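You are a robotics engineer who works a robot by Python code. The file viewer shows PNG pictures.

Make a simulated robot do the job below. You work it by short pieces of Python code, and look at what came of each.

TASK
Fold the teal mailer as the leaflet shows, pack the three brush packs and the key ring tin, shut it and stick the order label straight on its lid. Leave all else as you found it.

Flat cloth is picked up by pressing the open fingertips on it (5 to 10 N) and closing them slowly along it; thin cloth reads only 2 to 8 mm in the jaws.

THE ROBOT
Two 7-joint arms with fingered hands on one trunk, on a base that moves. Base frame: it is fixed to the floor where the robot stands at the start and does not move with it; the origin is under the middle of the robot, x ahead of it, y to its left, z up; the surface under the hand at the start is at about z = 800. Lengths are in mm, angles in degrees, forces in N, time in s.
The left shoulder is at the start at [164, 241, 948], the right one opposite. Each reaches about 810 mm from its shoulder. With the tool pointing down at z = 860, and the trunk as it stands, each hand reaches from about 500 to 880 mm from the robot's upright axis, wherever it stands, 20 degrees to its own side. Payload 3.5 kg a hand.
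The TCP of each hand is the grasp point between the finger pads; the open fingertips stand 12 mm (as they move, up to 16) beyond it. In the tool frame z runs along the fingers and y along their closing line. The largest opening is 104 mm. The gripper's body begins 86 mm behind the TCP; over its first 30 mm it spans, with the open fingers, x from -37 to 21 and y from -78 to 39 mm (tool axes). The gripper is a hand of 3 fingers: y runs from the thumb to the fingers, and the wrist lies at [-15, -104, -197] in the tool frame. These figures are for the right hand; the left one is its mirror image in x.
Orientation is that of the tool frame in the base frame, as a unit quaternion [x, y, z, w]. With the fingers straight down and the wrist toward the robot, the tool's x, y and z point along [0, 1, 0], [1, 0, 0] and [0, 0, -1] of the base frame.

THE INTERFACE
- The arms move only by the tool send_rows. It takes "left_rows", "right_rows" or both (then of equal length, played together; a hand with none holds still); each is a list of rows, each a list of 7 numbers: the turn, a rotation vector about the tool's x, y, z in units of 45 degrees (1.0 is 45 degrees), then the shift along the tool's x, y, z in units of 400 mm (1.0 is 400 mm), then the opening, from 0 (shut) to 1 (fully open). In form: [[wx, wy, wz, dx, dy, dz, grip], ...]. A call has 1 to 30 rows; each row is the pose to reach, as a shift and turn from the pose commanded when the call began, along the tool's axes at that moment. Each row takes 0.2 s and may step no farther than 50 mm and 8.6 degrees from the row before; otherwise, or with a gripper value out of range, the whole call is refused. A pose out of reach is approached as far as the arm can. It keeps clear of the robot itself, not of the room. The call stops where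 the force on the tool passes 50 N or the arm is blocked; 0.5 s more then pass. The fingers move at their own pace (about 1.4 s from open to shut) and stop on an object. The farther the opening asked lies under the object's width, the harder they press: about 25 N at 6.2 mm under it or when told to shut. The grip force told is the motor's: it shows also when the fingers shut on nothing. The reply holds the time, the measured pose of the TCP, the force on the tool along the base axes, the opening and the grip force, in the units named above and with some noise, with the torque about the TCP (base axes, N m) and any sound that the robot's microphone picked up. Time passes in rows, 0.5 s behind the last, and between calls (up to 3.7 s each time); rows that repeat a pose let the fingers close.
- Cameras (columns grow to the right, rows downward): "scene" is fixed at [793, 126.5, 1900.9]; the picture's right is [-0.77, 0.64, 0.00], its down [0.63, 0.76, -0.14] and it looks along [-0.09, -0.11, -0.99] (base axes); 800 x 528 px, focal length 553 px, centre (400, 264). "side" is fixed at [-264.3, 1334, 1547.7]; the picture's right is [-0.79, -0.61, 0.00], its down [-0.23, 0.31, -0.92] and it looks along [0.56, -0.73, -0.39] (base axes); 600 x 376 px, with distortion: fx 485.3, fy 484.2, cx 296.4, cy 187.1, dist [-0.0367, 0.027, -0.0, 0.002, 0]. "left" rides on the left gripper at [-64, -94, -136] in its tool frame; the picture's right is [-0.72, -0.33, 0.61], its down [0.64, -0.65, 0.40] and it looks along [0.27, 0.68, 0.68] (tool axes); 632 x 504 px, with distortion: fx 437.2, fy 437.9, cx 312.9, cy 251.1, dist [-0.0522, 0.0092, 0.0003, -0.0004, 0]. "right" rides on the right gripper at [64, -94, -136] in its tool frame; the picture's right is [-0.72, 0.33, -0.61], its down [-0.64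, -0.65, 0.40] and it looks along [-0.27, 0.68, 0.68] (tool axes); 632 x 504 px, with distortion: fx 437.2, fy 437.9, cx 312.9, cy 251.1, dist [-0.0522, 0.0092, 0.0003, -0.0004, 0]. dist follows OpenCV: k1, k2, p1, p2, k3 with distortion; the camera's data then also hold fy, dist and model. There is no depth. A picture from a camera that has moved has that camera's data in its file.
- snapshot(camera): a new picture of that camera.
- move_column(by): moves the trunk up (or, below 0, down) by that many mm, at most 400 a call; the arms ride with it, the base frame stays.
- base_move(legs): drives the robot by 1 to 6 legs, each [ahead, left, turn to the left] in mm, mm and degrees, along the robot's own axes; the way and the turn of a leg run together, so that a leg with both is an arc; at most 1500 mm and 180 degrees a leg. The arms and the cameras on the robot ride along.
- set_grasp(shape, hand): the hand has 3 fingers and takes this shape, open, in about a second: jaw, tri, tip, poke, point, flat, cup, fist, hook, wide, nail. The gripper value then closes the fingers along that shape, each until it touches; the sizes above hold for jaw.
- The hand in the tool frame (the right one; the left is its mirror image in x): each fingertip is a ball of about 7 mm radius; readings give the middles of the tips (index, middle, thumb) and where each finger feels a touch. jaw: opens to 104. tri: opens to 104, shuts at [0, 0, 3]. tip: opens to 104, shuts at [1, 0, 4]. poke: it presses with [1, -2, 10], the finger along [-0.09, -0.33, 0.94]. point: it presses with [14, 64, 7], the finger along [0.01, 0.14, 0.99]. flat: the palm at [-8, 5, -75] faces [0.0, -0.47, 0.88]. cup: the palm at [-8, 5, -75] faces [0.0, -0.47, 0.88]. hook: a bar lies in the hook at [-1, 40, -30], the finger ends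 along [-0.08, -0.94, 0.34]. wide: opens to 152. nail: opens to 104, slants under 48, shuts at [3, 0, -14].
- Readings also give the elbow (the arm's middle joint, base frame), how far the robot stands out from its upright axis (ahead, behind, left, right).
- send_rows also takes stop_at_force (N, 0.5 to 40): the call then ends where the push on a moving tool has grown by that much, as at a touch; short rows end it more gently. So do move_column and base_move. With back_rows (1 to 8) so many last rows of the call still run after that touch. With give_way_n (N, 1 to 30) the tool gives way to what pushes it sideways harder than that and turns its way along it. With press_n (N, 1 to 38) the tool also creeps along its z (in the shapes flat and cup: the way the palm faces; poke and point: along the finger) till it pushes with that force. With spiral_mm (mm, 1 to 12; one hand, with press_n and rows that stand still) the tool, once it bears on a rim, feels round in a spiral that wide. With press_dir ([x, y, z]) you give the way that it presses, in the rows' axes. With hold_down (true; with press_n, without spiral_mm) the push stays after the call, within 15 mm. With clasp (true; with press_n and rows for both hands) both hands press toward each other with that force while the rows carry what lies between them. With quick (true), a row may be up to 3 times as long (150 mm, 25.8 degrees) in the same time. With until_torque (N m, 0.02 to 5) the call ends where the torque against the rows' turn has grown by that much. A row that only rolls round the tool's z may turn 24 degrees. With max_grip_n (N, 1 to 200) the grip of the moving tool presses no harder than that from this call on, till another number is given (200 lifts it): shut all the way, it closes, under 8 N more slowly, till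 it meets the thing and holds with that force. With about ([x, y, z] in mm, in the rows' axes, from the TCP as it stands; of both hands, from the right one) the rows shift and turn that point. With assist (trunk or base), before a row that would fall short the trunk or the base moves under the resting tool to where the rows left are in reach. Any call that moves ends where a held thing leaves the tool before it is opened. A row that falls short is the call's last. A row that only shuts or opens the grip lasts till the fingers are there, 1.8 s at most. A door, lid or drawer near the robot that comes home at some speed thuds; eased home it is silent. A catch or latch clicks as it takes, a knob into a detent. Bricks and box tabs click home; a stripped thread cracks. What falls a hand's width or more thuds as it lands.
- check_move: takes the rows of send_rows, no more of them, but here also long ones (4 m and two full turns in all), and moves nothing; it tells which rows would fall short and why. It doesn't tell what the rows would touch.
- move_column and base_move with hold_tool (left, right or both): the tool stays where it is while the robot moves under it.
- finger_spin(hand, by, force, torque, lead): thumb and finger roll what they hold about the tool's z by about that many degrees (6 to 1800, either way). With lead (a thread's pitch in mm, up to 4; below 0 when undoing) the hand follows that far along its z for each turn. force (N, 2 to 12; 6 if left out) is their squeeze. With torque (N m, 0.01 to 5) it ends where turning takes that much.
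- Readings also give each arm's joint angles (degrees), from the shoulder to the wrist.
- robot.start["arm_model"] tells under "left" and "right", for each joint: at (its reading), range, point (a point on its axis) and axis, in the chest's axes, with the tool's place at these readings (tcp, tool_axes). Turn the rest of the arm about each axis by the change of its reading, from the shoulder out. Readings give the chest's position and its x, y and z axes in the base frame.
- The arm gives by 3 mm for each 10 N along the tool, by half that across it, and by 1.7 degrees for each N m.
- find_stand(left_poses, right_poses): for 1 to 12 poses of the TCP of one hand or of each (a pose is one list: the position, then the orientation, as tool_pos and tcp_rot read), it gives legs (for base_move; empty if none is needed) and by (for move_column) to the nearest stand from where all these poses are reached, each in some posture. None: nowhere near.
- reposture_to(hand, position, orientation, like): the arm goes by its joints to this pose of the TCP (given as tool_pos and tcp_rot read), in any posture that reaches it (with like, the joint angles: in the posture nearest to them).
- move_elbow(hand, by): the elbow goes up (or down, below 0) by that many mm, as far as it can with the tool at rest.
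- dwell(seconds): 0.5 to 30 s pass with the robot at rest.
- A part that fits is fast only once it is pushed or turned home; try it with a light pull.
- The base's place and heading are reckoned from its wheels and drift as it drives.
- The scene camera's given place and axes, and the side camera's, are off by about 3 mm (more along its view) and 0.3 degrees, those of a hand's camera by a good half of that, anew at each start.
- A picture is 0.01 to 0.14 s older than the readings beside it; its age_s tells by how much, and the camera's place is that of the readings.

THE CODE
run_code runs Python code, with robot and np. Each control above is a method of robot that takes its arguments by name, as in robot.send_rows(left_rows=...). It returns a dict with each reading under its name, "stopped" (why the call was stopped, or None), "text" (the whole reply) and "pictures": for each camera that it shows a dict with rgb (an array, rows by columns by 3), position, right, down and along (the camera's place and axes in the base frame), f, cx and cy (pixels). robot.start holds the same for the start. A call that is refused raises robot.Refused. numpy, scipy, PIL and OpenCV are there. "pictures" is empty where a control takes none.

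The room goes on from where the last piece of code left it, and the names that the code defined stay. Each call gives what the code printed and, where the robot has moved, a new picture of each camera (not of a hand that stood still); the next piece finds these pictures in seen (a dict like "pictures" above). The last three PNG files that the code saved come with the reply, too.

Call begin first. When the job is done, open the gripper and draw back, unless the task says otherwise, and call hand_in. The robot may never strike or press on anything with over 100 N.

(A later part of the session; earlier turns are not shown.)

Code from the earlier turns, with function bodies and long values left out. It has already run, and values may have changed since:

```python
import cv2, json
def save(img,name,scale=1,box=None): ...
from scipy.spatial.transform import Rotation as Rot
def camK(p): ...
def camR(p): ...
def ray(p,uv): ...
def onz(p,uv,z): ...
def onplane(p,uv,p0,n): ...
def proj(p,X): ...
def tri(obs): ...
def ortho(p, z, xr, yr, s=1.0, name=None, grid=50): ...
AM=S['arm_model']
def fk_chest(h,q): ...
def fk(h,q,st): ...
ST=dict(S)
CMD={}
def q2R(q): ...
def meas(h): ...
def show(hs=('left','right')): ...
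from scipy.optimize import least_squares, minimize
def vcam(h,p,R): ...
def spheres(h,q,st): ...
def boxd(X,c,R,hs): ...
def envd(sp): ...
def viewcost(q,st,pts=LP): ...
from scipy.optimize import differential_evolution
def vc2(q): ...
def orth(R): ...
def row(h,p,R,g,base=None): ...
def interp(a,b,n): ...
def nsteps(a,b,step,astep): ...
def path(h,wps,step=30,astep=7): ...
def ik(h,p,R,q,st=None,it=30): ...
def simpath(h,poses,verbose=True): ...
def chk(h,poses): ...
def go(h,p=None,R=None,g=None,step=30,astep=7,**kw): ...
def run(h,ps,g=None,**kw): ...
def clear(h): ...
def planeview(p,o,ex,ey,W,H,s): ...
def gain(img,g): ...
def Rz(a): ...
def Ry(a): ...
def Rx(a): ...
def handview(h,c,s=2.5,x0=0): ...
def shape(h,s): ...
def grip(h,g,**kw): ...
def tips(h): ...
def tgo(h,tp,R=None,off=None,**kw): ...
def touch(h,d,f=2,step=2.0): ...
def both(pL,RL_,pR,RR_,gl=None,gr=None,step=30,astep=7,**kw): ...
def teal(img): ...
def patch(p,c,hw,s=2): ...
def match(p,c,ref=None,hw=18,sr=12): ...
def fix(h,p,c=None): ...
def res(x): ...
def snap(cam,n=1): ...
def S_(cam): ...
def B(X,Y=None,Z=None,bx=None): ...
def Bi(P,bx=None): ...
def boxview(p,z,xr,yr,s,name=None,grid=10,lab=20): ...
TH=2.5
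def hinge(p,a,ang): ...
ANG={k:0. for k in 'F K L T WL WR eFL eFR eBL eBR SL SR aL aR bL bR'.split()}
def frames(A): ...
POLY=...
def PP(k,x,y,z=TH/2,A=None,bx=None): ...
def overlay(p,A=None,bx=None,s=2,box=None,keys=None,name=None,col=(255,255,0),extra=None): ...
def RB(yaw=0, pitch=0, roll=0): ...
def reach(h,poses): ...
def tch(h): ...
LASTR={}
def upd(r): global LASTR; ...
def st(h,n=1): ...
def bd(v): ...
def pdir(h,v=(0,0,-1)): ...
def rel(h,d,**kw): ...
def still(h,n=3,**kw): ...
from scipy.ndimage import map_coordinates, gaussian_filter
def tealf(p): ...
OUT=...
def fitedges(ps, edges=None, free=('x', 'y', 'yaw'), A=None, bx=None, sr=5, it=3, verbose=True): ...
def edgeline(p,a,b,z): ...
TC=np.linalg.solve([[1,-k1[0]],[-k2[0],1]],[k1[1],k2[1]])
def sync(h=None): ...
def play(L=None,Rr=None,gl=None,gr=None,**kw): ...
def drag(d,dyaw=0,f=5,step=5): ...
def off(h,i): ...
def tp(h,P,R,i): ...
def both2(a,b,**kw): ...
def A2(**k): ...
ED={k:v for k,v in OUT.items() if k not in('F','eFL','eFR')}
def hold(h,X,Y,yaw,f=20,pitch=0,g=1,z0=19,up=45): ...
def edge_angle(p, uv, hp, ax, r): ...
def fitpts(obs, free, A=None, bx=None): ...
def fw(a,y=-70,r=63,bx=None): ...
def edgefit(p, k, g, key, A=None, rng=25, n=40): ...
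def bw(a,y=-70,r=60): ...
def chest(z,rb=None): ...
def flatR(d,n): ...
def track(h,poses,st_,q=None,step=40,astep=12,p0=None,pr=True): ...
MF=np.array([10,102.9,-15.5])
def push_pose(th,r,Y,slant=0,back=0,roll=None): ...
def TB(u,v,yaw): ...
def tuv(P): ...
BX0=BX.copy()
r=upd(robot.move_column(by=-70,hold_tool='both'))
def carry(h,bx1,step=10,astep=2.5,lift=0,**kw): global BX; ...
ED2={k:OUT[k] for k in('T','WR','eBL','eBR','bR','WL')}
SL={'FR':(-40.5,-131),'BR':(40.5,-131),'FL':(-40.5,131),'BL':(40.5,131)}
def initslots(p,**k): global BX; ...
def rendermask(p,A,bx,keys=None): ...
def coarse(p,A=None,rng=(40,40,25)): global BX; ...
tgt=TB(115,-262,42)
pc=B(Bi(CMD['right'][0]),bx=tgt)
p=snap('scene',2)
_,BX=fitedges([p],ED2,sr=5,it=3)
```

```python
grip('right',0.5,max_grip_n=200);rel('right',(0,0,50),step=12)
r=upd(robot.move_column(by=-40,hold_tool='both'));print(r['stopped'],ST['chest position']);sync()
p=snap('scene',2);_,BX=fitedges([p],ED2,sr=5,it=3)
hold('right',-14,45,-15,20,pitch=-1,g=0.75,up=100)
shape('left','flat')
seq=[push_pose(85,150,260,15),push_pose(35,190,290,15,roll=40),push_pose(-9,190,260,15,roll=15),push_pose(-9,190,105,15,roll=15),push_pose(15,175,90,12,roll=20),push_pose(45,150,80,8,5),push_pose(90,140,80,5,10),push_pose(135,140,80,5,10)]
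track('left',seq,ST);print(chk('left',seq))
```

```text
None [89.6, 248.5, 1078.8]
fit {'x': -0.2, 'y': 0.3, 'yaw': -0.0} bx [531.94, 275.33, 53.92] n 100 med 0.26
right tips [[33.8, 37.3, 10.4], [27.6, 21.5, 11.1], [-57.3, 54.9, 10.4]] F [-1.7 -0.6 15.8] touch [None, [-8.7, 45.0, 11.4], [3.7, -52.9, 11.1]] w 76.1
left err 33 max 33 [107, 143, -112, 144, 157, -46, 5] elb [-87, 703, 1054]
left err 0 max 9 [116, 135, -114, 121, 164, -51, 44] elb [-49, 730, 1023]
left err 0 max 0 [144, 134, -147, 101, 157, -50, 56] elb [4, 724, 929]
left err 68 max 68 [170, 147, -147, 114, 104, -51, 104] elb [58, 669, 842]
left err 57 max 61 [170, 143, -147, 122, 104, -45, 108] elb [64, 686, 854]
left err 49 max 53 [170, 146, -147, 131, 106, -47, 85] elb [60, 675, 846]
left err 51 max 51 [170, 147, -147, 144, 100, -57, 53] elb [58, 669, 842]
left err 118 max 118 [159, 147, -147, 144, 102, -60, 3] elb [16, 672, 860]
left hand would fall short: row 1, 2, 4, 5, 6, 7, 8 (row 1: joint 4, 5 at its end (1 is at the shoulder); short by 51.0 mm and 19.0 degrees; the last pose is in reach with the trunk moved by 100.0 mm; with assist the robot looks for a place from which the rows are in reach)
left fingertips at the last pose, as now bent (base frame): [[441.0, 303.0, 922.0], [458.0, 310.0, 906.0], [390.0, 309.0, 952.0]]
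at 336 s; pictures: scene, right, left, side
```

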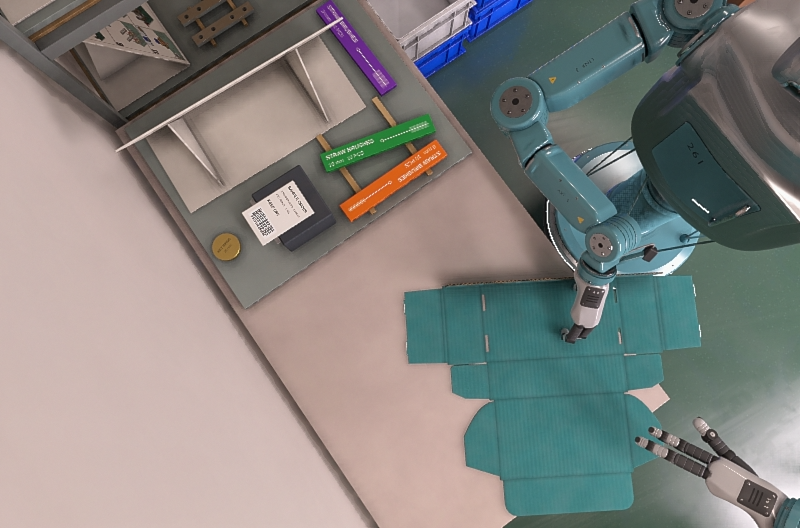

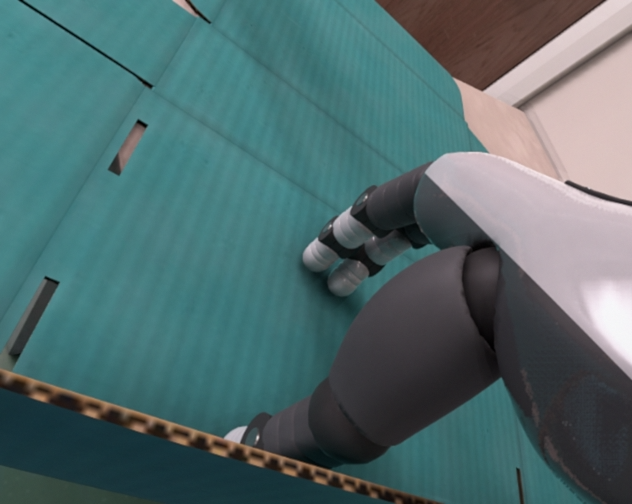

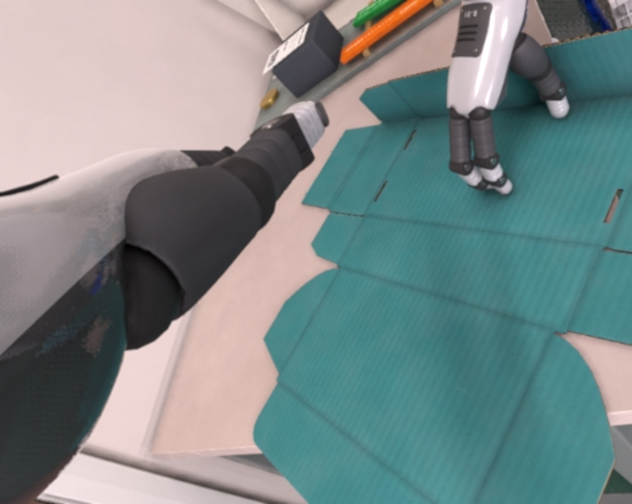

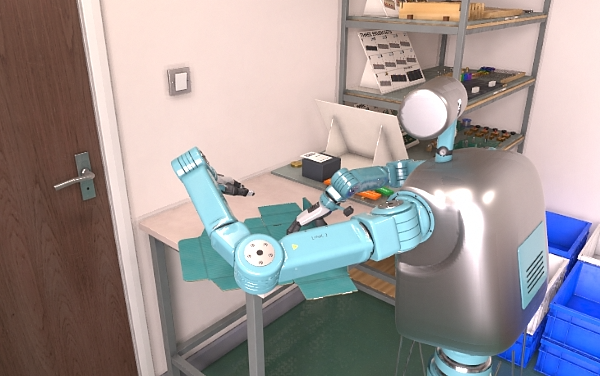

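```python
rng=np.random.default_rng(0)
def margin(h,q):
    rg=np.array(AM[h]['range']);return float(np.min(np.minimum(q-rg[:,0],rg[:,1]-q)))
def ikm(h,p,R,q,st_=None,w=1.0):
    # IK that keeps away from the joint ends
    st_=st_ or ST;rg=np.array(AM[h]['range']);q=np.array(q,float)
    def f(x):
        pp,RR,_=fk(h,x,st_);m=np.minimum(x-rg[:,0],rg[:,1]-x)
        return np.r_[pp-p,200*Rot.from_matrix(RR@R.T).as_rotvec(),0.01*(x-q),0.05*w*np.maximum(30-m,0)]
    o=least_squares(f,np.clip(q,rg[:,0]+.01,rg[:,1]-.01),bounds=(rg[:,0],rg[:,1]),max_nfev=40);return o.x,np.linalg.norm(o.fun[:6])
def sols_(h,P,n=14,st_=None):
    rg=np.array(AM[h]['range']);out=[]
    for i in range(n):
        q,e=ikm(h,*P,rg[:,0]+(rg[:,1]-rg[:,0])*rng.uniform(.2,.8,7),st_)
        if e<2 and all(np.abs(q-o).max()>25 for o in out): out.append(q)
    return out
for P in (seq[3],seq[6]):
    print('--')
    for q in sols_('left',P): print(np.round(q).astype(int).tolist(),round(margin('left',q)),fk('left',q,ST)[2][[3,5]].round().tolist())
```

```text
--
[95, 80, -130, 101, 65, 44, 172] 0 [[214.0, 775.0, 1044.0], [383.0, 702.0, 834.0]]
[17, 7, 41, 101, -94, 77, -86] 30 [[163.0, 539.0, 778.0], [383.0, 702.0, 834.0]]
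[-1, 39, 14, 101, -57, 39, -97] 43 [[104.0, 685.0, 846.0], [383.0, 702.0, 834.0]]
[-4, 56, 1, 101, -22, 27, -123] 43 [[115.0, 739.0, 906.0], [383.0, 702.0, 834.0]]
[62, 82, -92, 101, -123, -39, -4] 41 [[195.0, 778.0, 1026.0], [383.0, 702.0, 834.0]]
[-2, 43, 11, 101, 129, -36, 79] 35 [[105.0, 698.0, 858.0], [383.0, 702.0, 834.0]]
[38, 81, -65, 101, -128, -36, 0] 36 [[183.0, 778.0, 1014.0], [383.0, 702.0, 834.0]]
[3, 73, -21, 101, 28, 28, -163] 9 [[150.0, 771.0, 973.0], [383.0, 702.0, 834.0]]
[19, 5, 43, 101, 83, -80, 93] 28 [[171.0, 529.0, 778.0], [383.0, 702.0, 834.0]]
--
[9, 6, 27, 140, 85, -81, 51] 4 [[124.0, 534.0, 775.0], [326.0, 589.0, 960.0]]
[-6, 43, 15, 140, 98, -39, 50] 4 [[89.0, 702.0, 864.0], [326.0, 589.0, 960.0]]
[79, 92, -95, 140, 59, 15, 99] 4 [[159.0, 788.0, 1065.0], [326.0, 589.0, 960.0]]
[-4, 36, 17, 140, -85, 47, -129] 4 [[89.0, 675.0, 840.0], [326.0, 589.0, 960.0]]
[-1, 98, -19, 140, -109, -23, -91] 4 [[179.0, 784.0, 1098.0], [326.0, 589.0, 960.0]]
[-37, 84, 24, 140, 41, 11, 116] 4 [[146.0, 787.0, 1041.0], [326.0, 589.0, 960.0]]
at 336 s; pictures: none, as the robot has not moved
```

```python
def push2(th,r,Y,b=0,slant=12,roll=0):
    t=np.radians(th);n=np.array([-np.sin(t),0,np.cos(t)]);e=np.array([np.cos(t),0,np.sin(t)]);b=np.radians(b);ro=np.radians(roll)
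    d=np.array([-np.sin(b),-np.cos(b),-np.tan(np.radians(slant))])
    R=flatR(d,np.array([0,0,-1.])*np.cos(ro)+np.array([np.cos(b),-np.sin(b),0])*np.sin(ro))
    return (B(np.array([76.5,Y,TH/2])+e*r-n*9)-R@MF,R)
seq=[push2(20,200,290,10,15),push2(-9,190,260),push2(-9,190,105),push2(15,185,95,5,10,15),push2(40,170,85,25,10,20),push2(60,160,75,45,10,10),push2(90,150,70,50,15),push2(135,150,70,50,25)]
track('left',seq,ST);print(chk('left',seq))
```

```text
left err 0 max 0 [102, 115, -116, 98, 164, -51, -106] elb [41, 778, 1066]
left err 17 max 17 [126, 118, -147, 101, 164, -32, -114] elb [35, 768, 1007]
left err 0 max 50 [4, 70, -21, 97, 164, -16, -107] elb [150, 766, 960]
left err 0 max 0 [1, 78, -12, 102, 162, -17, -113] elb [156, 780, 1003]
left err 0 max 0 [27, 77, -23, 94, 145, -43, -102] elb [188, 774, 1001]
left err 0 max 0 [56, 66, -40, 81, 138, -70, -91] elb [252, 747, 985]
left err 0 max 0 [61, 68, -44, 98, 133, -66, -69] elb [252, 752, 999]
left err 0 max 0 [64, 68, -52, 122, 111, -54, -43] elb [258, 749, 1000]
every row is in reach
left fingertips at the last pose, as now bent (base frame): [[440.0, 307.0, 916.0], [463.0, 298.0, 914.0], [401.0, 350.0, 929.0]]
at 336 s; pictures: scene, side
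```

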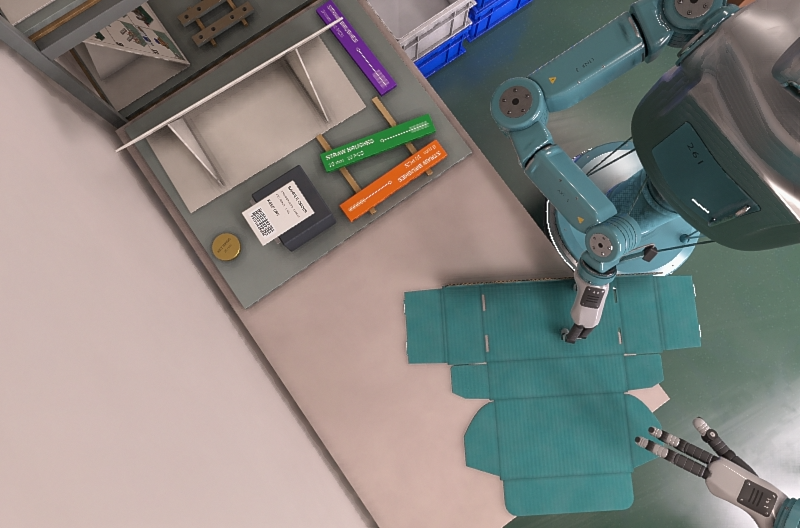

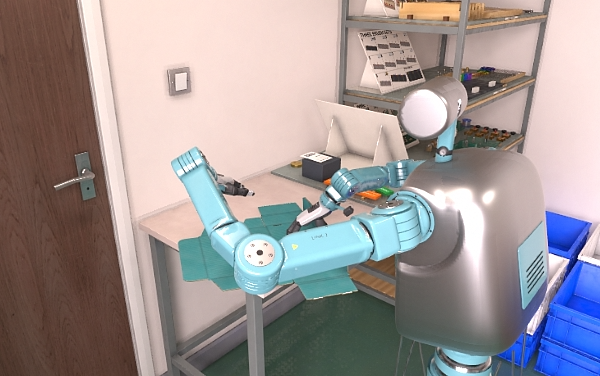

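```python
run('left',path('left',[push2(20,212,290,10,15),push2(-9,212,260)]),quiet=True);show('left');st('left')
if np.linalg.norm(meas('left')[0]-push2(-9,212,260)[0])<6:
    run('left',path('left',[push2(-9,212,108)],step=15),quiet=True,stop_at_force=4);show('left');st('left');print([tuv(t).round() for t in tips('left')],LASTR['stopped'])
```

```text
left p [416.9, 697.2, 695.1] F [0.5, -0.2, -0.4] w 0.0 gF 0.2 q [-6, 25, 47, 91, 97, -76, -79] elb [60, 641, 821]
left tips [[262.1, 271.1, -41.3], [284.8, 258.5, -36.8], [233.5, 316.0, -37.1]] F [ 0.1 -0.5 -0.4] touch None w 0.0
left p [539.3, 608.7, 695.0] F [-0.2, -0.2, -0.7] w 0.0 gF 0.0 q [10, 24, 28, 92, 82, -64, -67] elb [138, 625, 800]
left tips [[263.0, 120.0, -41.5], [285.7, 107.4, -37.0], [234.2, 164.8, -37.1]] F [-0.3  0.  -0.7] touch None w 0.0
[array([133.,  29.]), array([156.,  41.]), array([80., 28.])] None
at 347 s; pictures: scene, left, side
```

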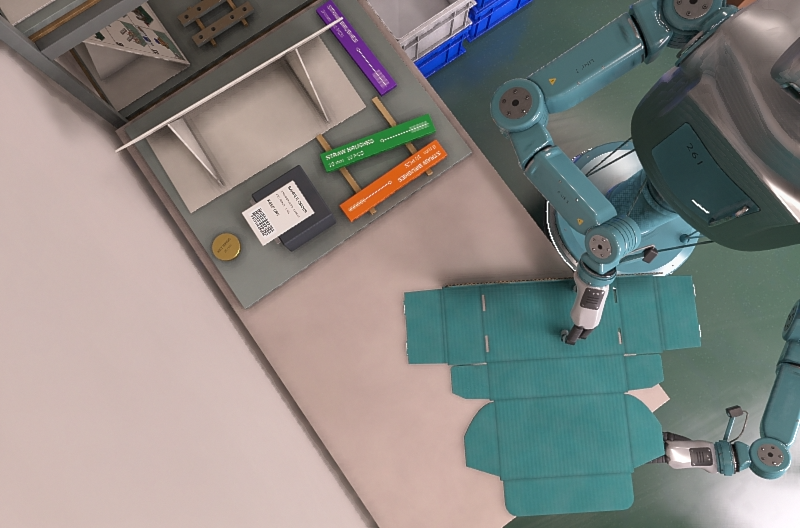

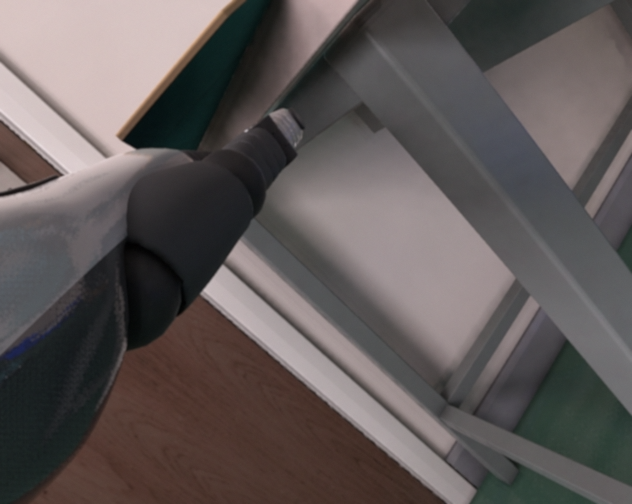

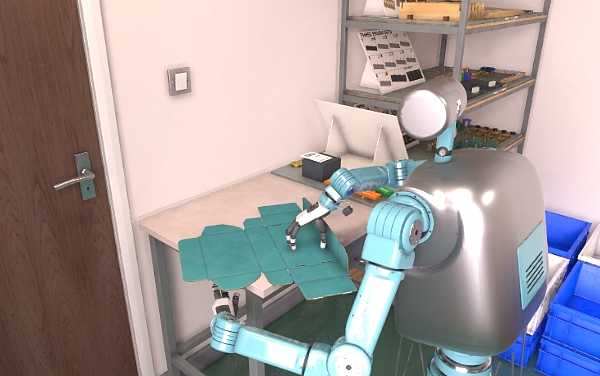

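```python
for P in (push2(10,212,105),push2(22,195,90,10,10,15),push2(42,175,85,25,10,20)):
    r=run('left',path('left',[P],step=12,astep=5),quiet=True);still('left');st('left');show('left')
    if np.linalg.norm(LASTR['left_mean force'])>6: break
st('right')
p=snap('scene',2);ps_=snap('side')
save(np.hstack([overlay(p,A2(K=32,L=18),box=(380,230,750,528),s=2),overlay(ps_,A2(K=32,L=18),box=(130,130,400,329),s=3)[:596]]),'a.png')
```

```text
left tips [[264.1, 117.5, 37.7], [288.4, 105.1, 32.9], [237.1, 162.6, 32.8]] F [ 0.2 -0.  -1.2] touch [[-13.7, 74.0, -65.2], None, None] w 95.8
left p [542.9, 609.7, 764.9] F [0.1, 0.5, -0.5] w 95.8 gF 0.0 q [11, 28, 29, 101, 81, -67, -54] elb [144, 642, 814]
left tips [[243.4, 106.1, 56.0], [261.5, 90.3, 68.3], [225.5, 156.3, 54.1]] F [ 0.3 -0.1 -1.9] touch [None, [7.5, 78.7, -59.1], None] w 0.0
left p [564.4, 604.6, 798.1] F [0.0, -0.3, -2.0] w 0.0 gF 0.1 q [17, 33, 26, 98, 86, -71, -70] elb [172, 662, 831]
left tips [[199.2, 105.6, 105.7], [212.5, 85.4, 113.9], [197.9, 158.1, 95.6]] F [ 1.2 -0.4 -2. ] touch [[-17.1, 99.7, -31.4], None, None] w 96.3
left p [564.9, 576.4, 844.7] F [1.4, 1.0, -2.5] w 96.3 gF 0.1 q [26, 38, 20, 96, 94, -81, -76] elb [211, 676, 853]
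right tips [[32.7, 39.0, 9.3], [30.3, 22.1, 10.1], [-54.7, 56.7, 9.5]] F [-0.6 -0.4 19.1] touch [[10.5, 47.2, 11.1], [-8.9, 46.1, 10.9], [2.8, -51.0, 10.7]] w 76.6
at 355 s; pictures: scene, left, side, a.png
```

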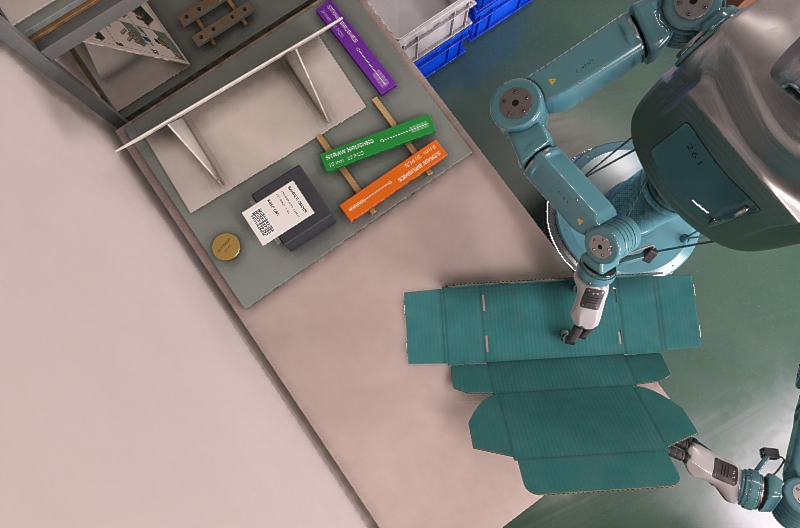

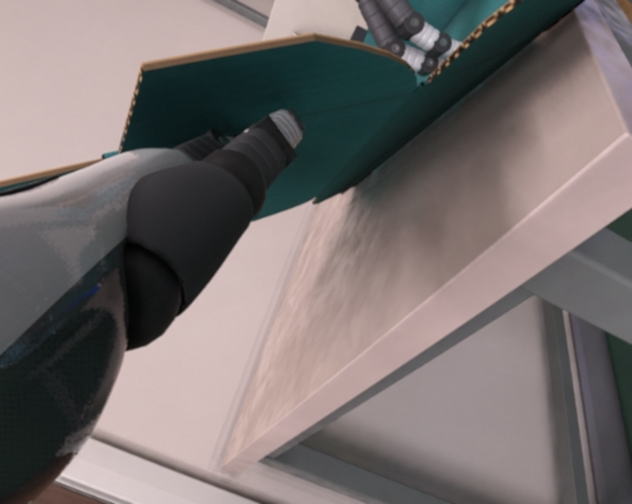

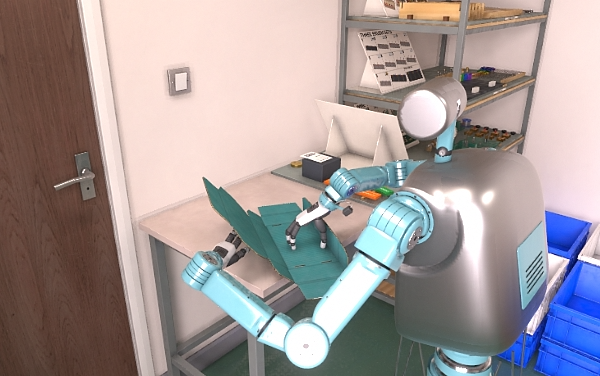

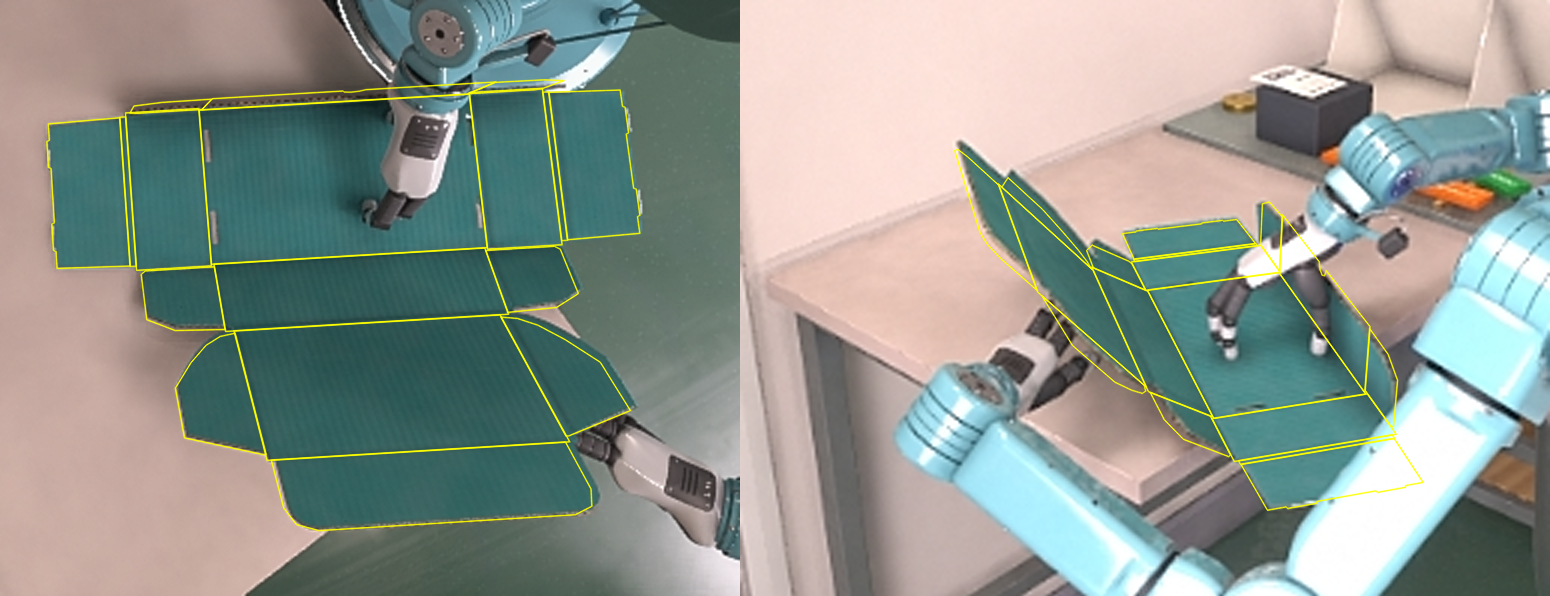

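```python
for P in (push2(60,160,75,45,10,10),push2(80,150,70,50,12),push2(102,150,65,50,18)):
    r=run('left',path('left',[P],step=12,astep=5),quiet=True);still('left');st('left');show('left')
    if np.linalg.norm(LASTR['left_mean force'])>6: break
st('right')
p=snap('scene',2);ps_=snap('side')
def two(A,name='a.png',b1=(380,230,750,528),b2=(130,110,400,309)):
    p=snap('scene',2);ps_=snap('side')
    a=overlay(p,A,box=b1,s=2);b=overlay(ps_,A,box=b2,s=3);H=min(len(a),len(b));save(np.hstack([a[:H],b[:H]]),name);return p,ps_
two(A2(K=93,L=18));
```

```text
left tips [[156.7, 99.1, 136.3], [163.7, 75.2, 138.8], [171.0, 150.4, 127.9]] F [ 1.9  0.4 -0.9] touch [[-16.1, 104.4, -23.7], None, None] w 96.1
left p [558.8, 531.6, 867.2] F [1.0, 1.4, -0.3] w 96.1 gF 0.0 q [43, 39, 7, 82, 103, -96, -75] elb [276, 673, 884]
left tips [[106.7, 93.0, 152.1], [112.6, 68.9, 151.0], [123.3, 144.5, 150.8]] F [ 1.5  0.3 -0.9] touch [[-15.9, 104.1, -24.3], None, None] w 0.1
left p [525.4, 488.5, 883.0] F [-0.2, 1.4, -1.4] w 0.1 gF 0.0 q [43, 39, 3, 90, 104, -97, -59] elb [277, 665, 882]
left tips [[47.7, 87.3, 155.4], [53.5, 62.5, 153.8], [63.8, 138.0, 159.1]] F [ 1.7  0.3 -0.1] touch [[-15.6, 104.1, -23.9], None, None] w 95.8
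left p [495.4, 443.3, 894.3] F [1.1, 1.5, -0.7] w 95.8 gF 0.1 q [42, 39, 0, 105, 100, -94, -48] elb [272, 667, 876]
right tips [[32.7, 39.0, 9.2], [30.3, 22.1, 10.1], [-54.7, 56.6, 9.6]] F [-0.5 -1.  19. ] touch [[10.5, 48.6, 10.7], [-10.2, 46.9, 11.0], [2.9, -51.4, 11.1]] w 77.0
at 363 s; pictures: scene, left, side, a.png
```

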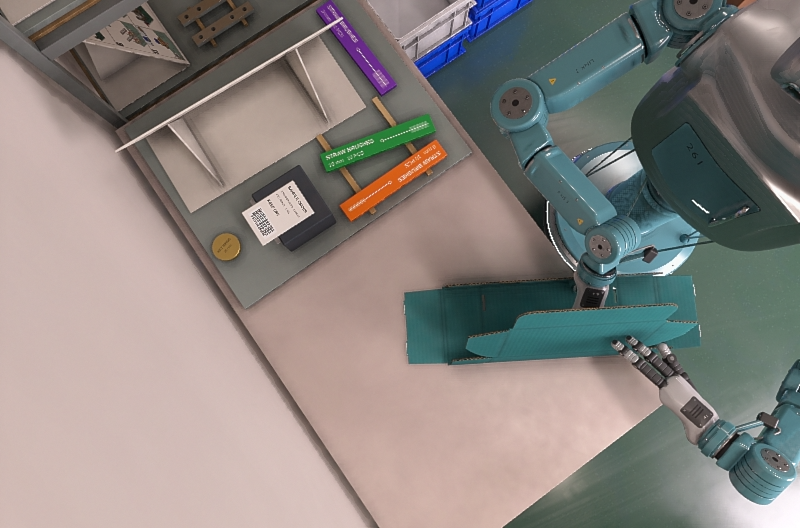

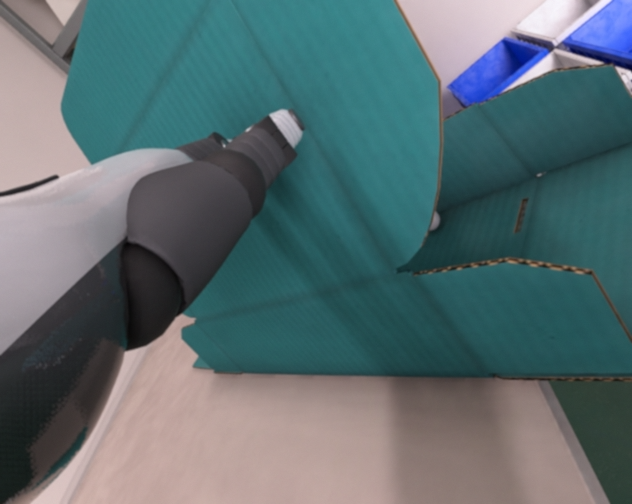

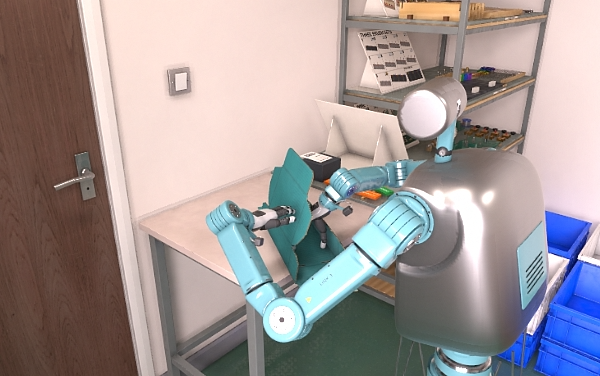

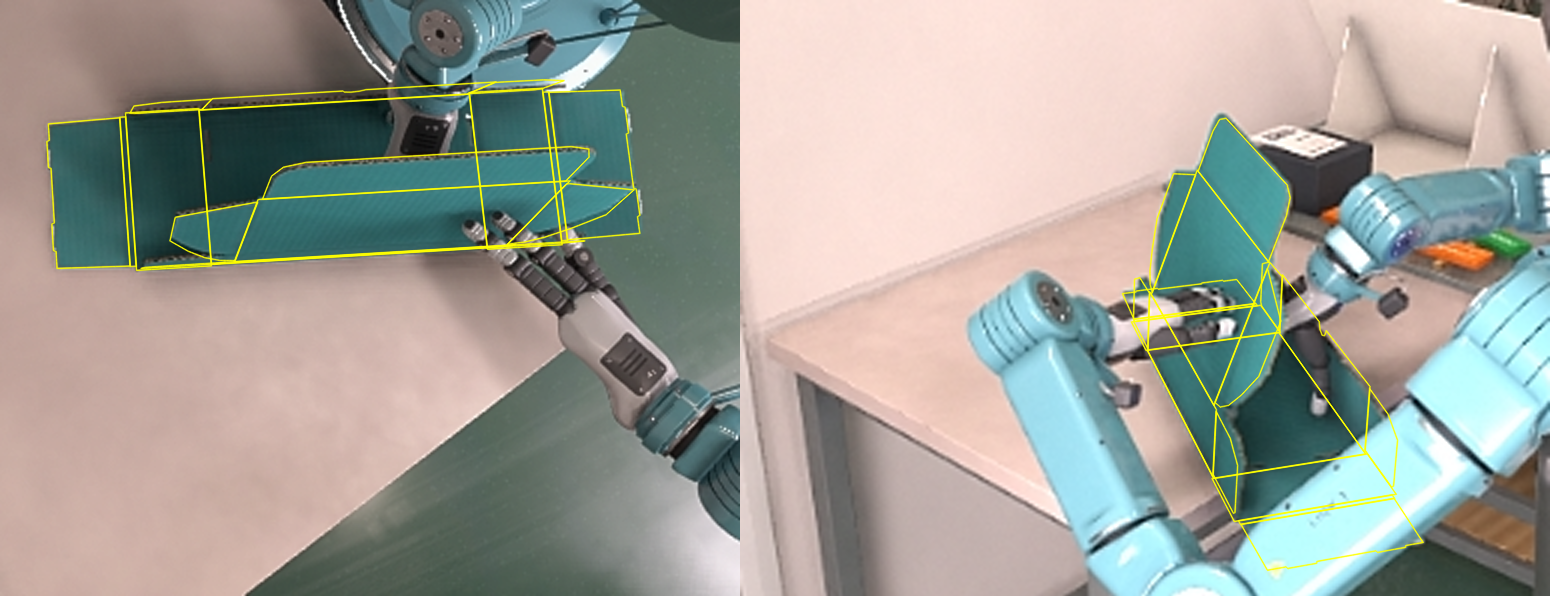

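```python
run('left',path('left',[push2(80,150,70,50,12),push2(60,160,75,45,10,10),push2(45,175,110,35,10,10),push2(40,230,200,25,10,10)],step=15,astep=5),quiet=True);st('left')
rel('right',(6,0,30),step=10);rel('right',(0,0,70));
go('right',B(-77,-35,110),RB(0,0),g=0.35,quiet=True);go('right',B(-77,-35,55),step=12,quiet=True)
grip('right',0,max_grip_n=20);still('right',3);st('right')
ANG['K']=63;ANG['L']=5
carry('right',np.array([535,262,37.]),step=5,astep=1.5);st('right')
grip('right',0.4,max_grip_n=200);rel('right',(0,0,55),step=12)
p=snap('scene',2);coarse(p,rng=(25,25,15))
ED3={k:OUT[k] for k in('bR','bL')}
_,BX=fitedges([p],ED3,sr=5,it=3)
A,_=fitedges([p,snap('side')],{k:OUT[k] for k in('T','WR','WL','eBL','eBR')},free=('K','L'),sr=7,it=5);print(A['K'],A['L'])
two(A,b1=(350,190,750,500));
```

```text
left tips [[243.0, 219.2, 142.7], [258.7, 199.8, 145.1], [240.1, 273.0, 134.4]] F [-0.3 -0.6  0.2] touch None w 0.0
  off right 6.2 1.8
right tips [[-71.9, -29.6, 49.7], [-72.1, -47.0, 49.9], [-84.8, -36.1, 51.0]] F [ 0.3 -0.1 -0.2] touch [[7.0, 0.9, 3.9], [-10.8, 1.0, 4.1], [0.3, -1.8, 3.0]] w 0.0
right tips [[-71.5, -31.8, 50.6], [-69.4, -47.0, 50.2], [-83.6, -36.0, 51.3]] F [ 1.1  0.6 -0.2] touch [[2.9, -0.6, 4.2], [-11.1, 0.7, 3.9], [-0.5, -2.2, 3.6]] w 0.0
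coarse [532.6 275.9  41.8]
fit {'x': -11.7, 'y': -15.8, 'yaw': 2.9} bx [520.87, 260.11, 44.74] n 38 med 0.19
fit {'K': -8.4, 'L': -3.4} bx [520.87, 260.11, 44.74] n 223 med 1.07
54.630998149277154 1.6458690831519611
at 380 s; pictures: scene, right, left, side, a.png
```

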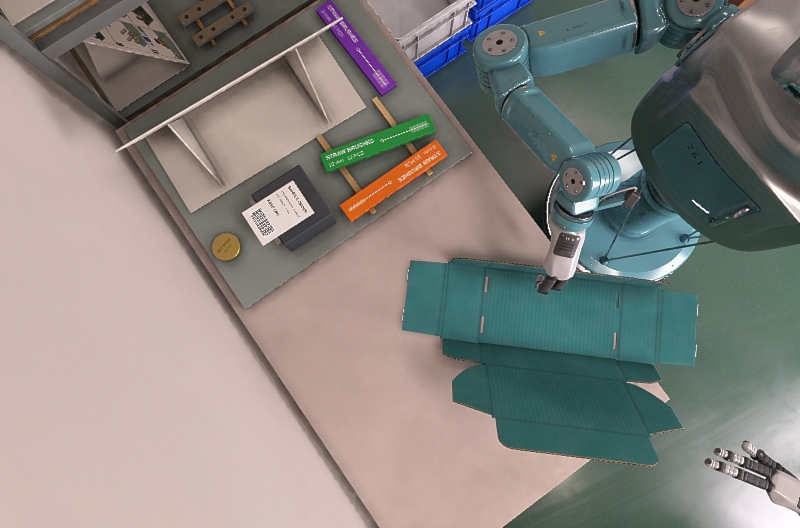

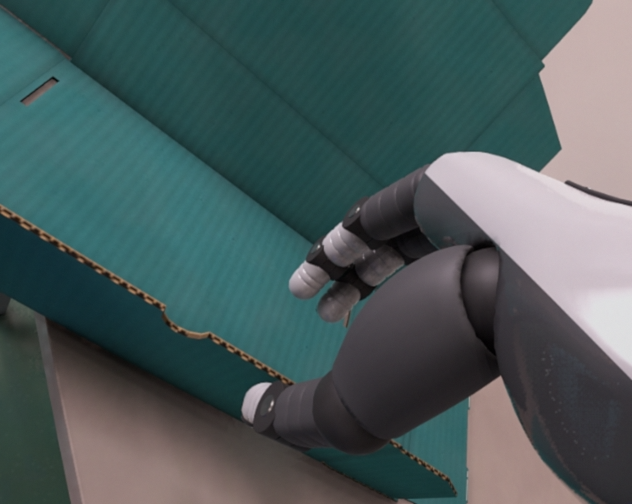

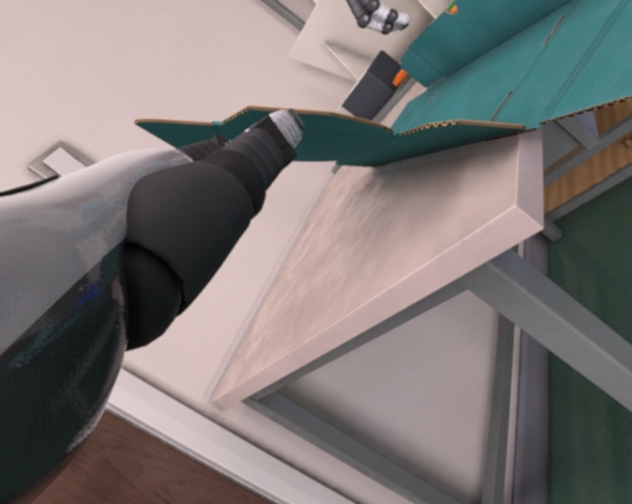

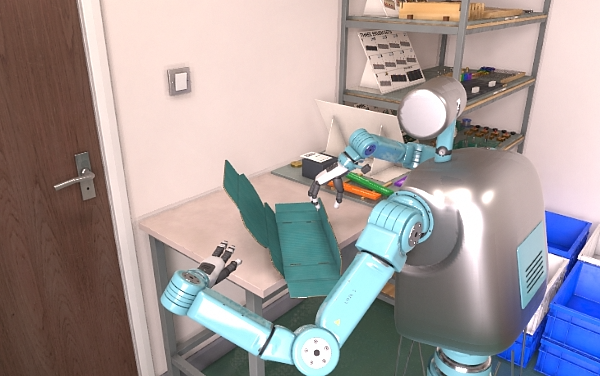

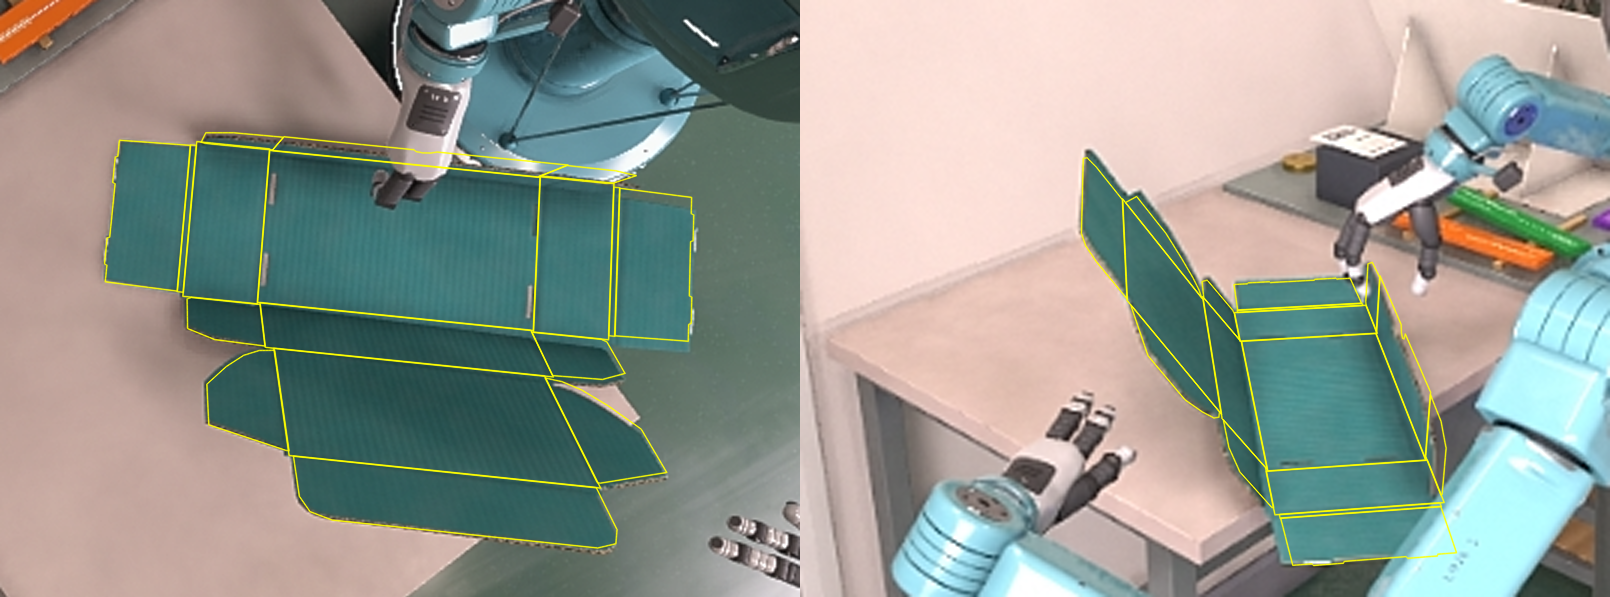

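```python
ANG.update(K=54.6,L=1.6,F=92)
def slots(p,names=('FR','BR','FL','BL'),R=9):
    global BX
    f=p['rgb'].astype(np.float32);g=f[...,0]-0.55*f[...,1];ob={}
    for n in names:
        u=proj(p,PP('base',*SL[n],TH));d=proj(p,PP('base',SL[n][0]+15,SL[n][1],TH))-u;nn=np.array([-d[1],d[0]]);nn/=np.linalg.norm(nn)
        ii,jj=np.meshgrid(np.arange(-R,R+.1,.5),np.arange(-R,R+.1,.5));C=u+np.c_[ii.ravel(),jj.ravel()];w=np.linalg.norm(d)/15*6
        sm=lambda o:np.mean([map_coordinates(g,(C+d*t+nn*o)[:,::-1].T,order=1) for t in np.linspace(-1,1,9)],0)
        s=sm(0)-0.5*(sm(w)+sm(-w));k=s.argmax()
        if s[k]>15: ob[n]=C[k]
    print(ob.keys())
    if len(ob)>=2: initslots(p,**ob)
slots(snap('scene',2))
go('right',B(-60,-252,115),RB(5,0),g=1,quiet=True)
hold('right',0,-252,5,25,pitch=-1,g=1,up=100)
run('left',path('left',[push2(45,200,130,35,10,10),push2(50,165,75,45,10,10)],step=20,astep=5),quiet=True);st('left');show()
for P in (push2(80,150,70,50,12),push2(105,150,60,50,18),push2(125,150,55,50,25)):
    r=run('left',path('left',[P],step=12,astep=5),quiet=True);still('left');st('left');show('left')
    if np.linalg.norm(LASTR['left_mean force'])>6: break
two(A2(K=117,L=16),b1=(350,190,750,500));
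```

```text
dict_keys(['FR', 'BR', 'BL'])
{} [524.6 264.   43.7] res [ 0.2  0.1  0.5  0.  -0.7 -0.1]
right tips [[58.7, -242.9, 11.4], [58.9, -258.4, 9.3], [-59.1, -258.0, 7.9]] F [-5.3  0.5 18. ] touch [None, [-8.2, 59.1, 11.1], [0.0, -60.5, 7.2]] w 92.7
left tips [[182.0, 98.4, 123.1], [190.4, 74.8, 125.7], [197.4, 149.9, 114.4]] F [-0.1 -0.6  0.3] touch None w 0.0
left p [616.1, 529.6, 854.0] F [0.3, -0.5, 0.3] w 0.0 gF 0.0 q [68, 34, -7, 45, 97, -106, -96] elb [357, 639, 946]
right p [699.8, 81.3, 812.2] F [-5.4, -4.7, 23.9] w 92.0 gF 0.0 q [86, 19, -61, 49, 81, -61, -32] elb [371, -85, 996]
left tips [[104.3, 93.8, 149.2], [111.5, 68.9, 151.0], [122.3, 144.4, 150.9]] F [ 0.7  0.2 -0.1] touch [[-15.6, 101.5, -23.0], None, None] w 0.0
left p [555.5, 474.4, 883.3] F [1.0, 0.2, 0.2] w 0.0 gF 0.0 q [59, 38, -14, 72, 108, -101, -71] elb [327, 653, 921]
left tips [[40.2, 82.1, 152.9], [45.8, 58.1, 152.9], [56.3, 133.5, 158.6]] F [1.1 0.1 0.9] touch [[-16.6, 102.9, -23.3], None, None] w 96.0
left p [515.6, 427.4, 893.6] F [0.7, 0.8, -0.4] w 96.0 gF 0.0 q [53, 39, -14, 92, 106, -95, -57] elb [310, 662, 906]
left tips [[-8.4, 77.4, 142.7], [-0.9, 53.4, 133.9], [8.5, 128.1, 146.3]] F [0.9 0.2 0.5] touch [[-16.0, 106.1, -27.6], None, None] w 96.0
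left p [485.9, 398.4, 886.0] F [0.9, 0.3, 1.4] w 96.0 gF 0.1 q [52, 39, -18, 105, 100, -92, -48] elb [304, 659, 902]
at 401 s; pictures: scene, right, left, side, a.png
```

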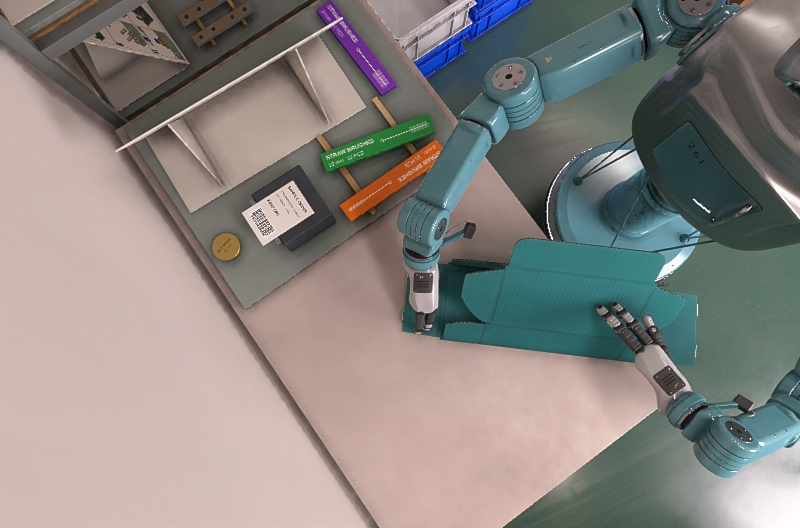

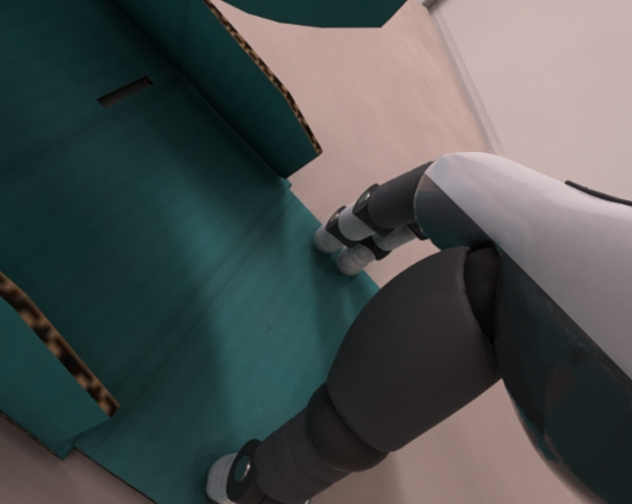

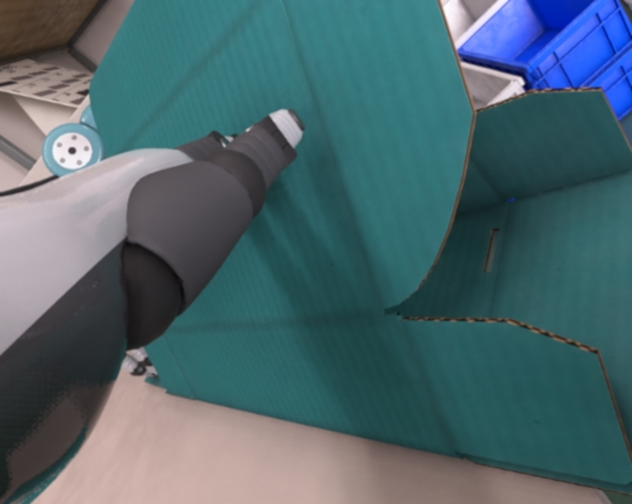

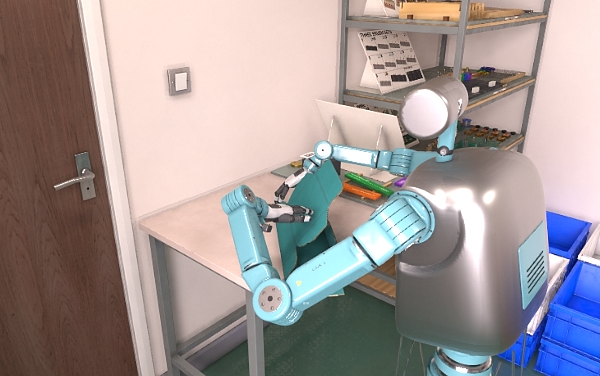

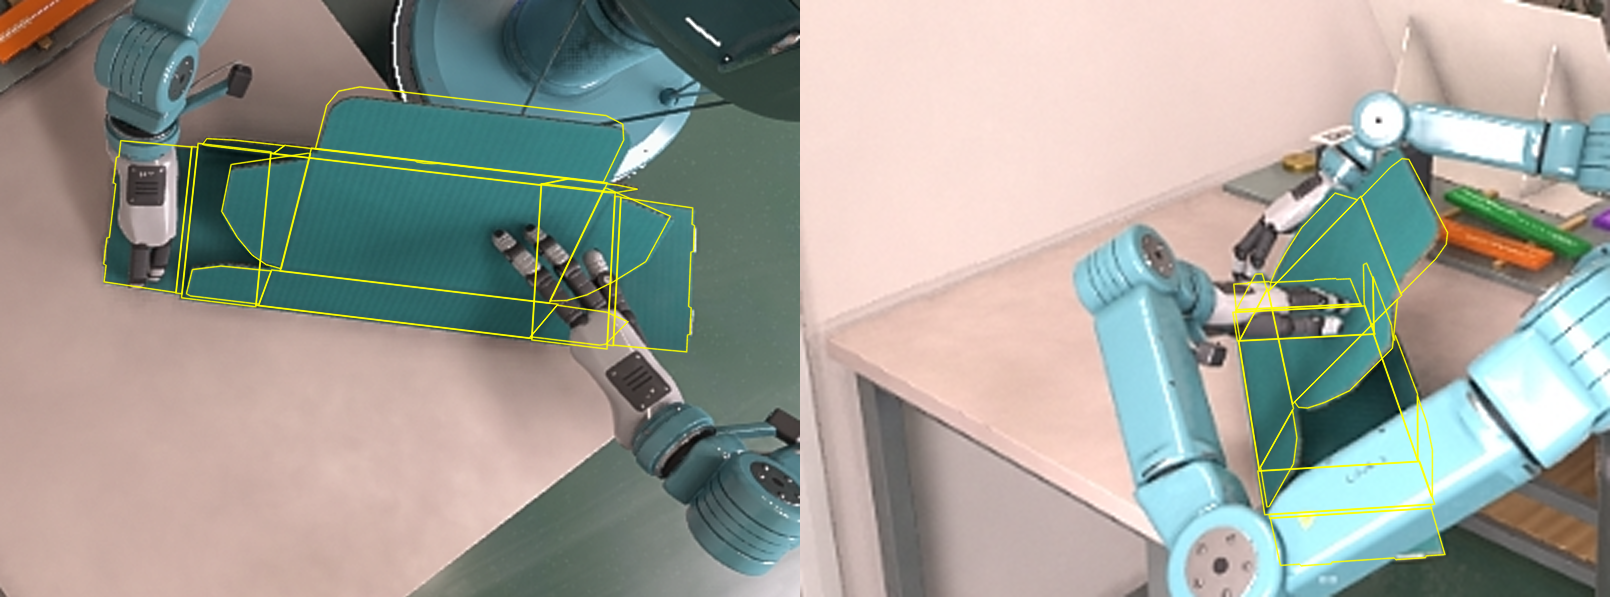

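```python
EB=lambda s:((147,134*s),(145,181*s))
def measK():
    pr=snap('right');return edgefit(pr,'eBR',((146.5,-145),(145,-181)),'K',A2(K=105),rng=35)
print('K',measK())
run('left',path('left',[push2(135,150,55,50,28)],step=8,astep=3),quiet=True);still('left');st('left');print('K',measK())
run('left',path('left',[push2(120,150,55,50,22),push2(100,150,60,50,18),push2(80,150,70,50,12)],step=12,astep=5),quiet=True);st('left');print('K',measK())
A,_=fitedges([snap('scene',2),snap('side')],{k:OUT[k] for k in('T','WR','WL')},free=('K','L'),A=A2(K=90,L=3),sr=7,it=5);print(A['K'],A['L'])
two(A,b1=(350,190,750,500));
```

```text
K (np.float64(120.5), 33.5)
left tips [[-31.2, 77.0, 120.2], [-23.6, 52.4, 116.9], [-14.7, 126.7, 132.1]] F [ 1.  -0.3  0.7] touch [[-15.2, 97.9, -20.0], None, None] w 96.0
K (np.float64(129.75), 28.6)
left tips [[105.8, 90.6, 146.9], [111.2, 66.7, 151.5], [122.3, 142.2, 151.1]] F [ 0.2 -0.7 -0.2] touch None w 0.0
K (np.float64(100.0), 27.6)
fit {'K': -3.9, 'L': 0.0} bx [524.6, 264.0, 43.72] n 91 med 0.26
86.14509467562236 3.0150993180938603
at 411 s; pictures: scene, left, side, a.png
```

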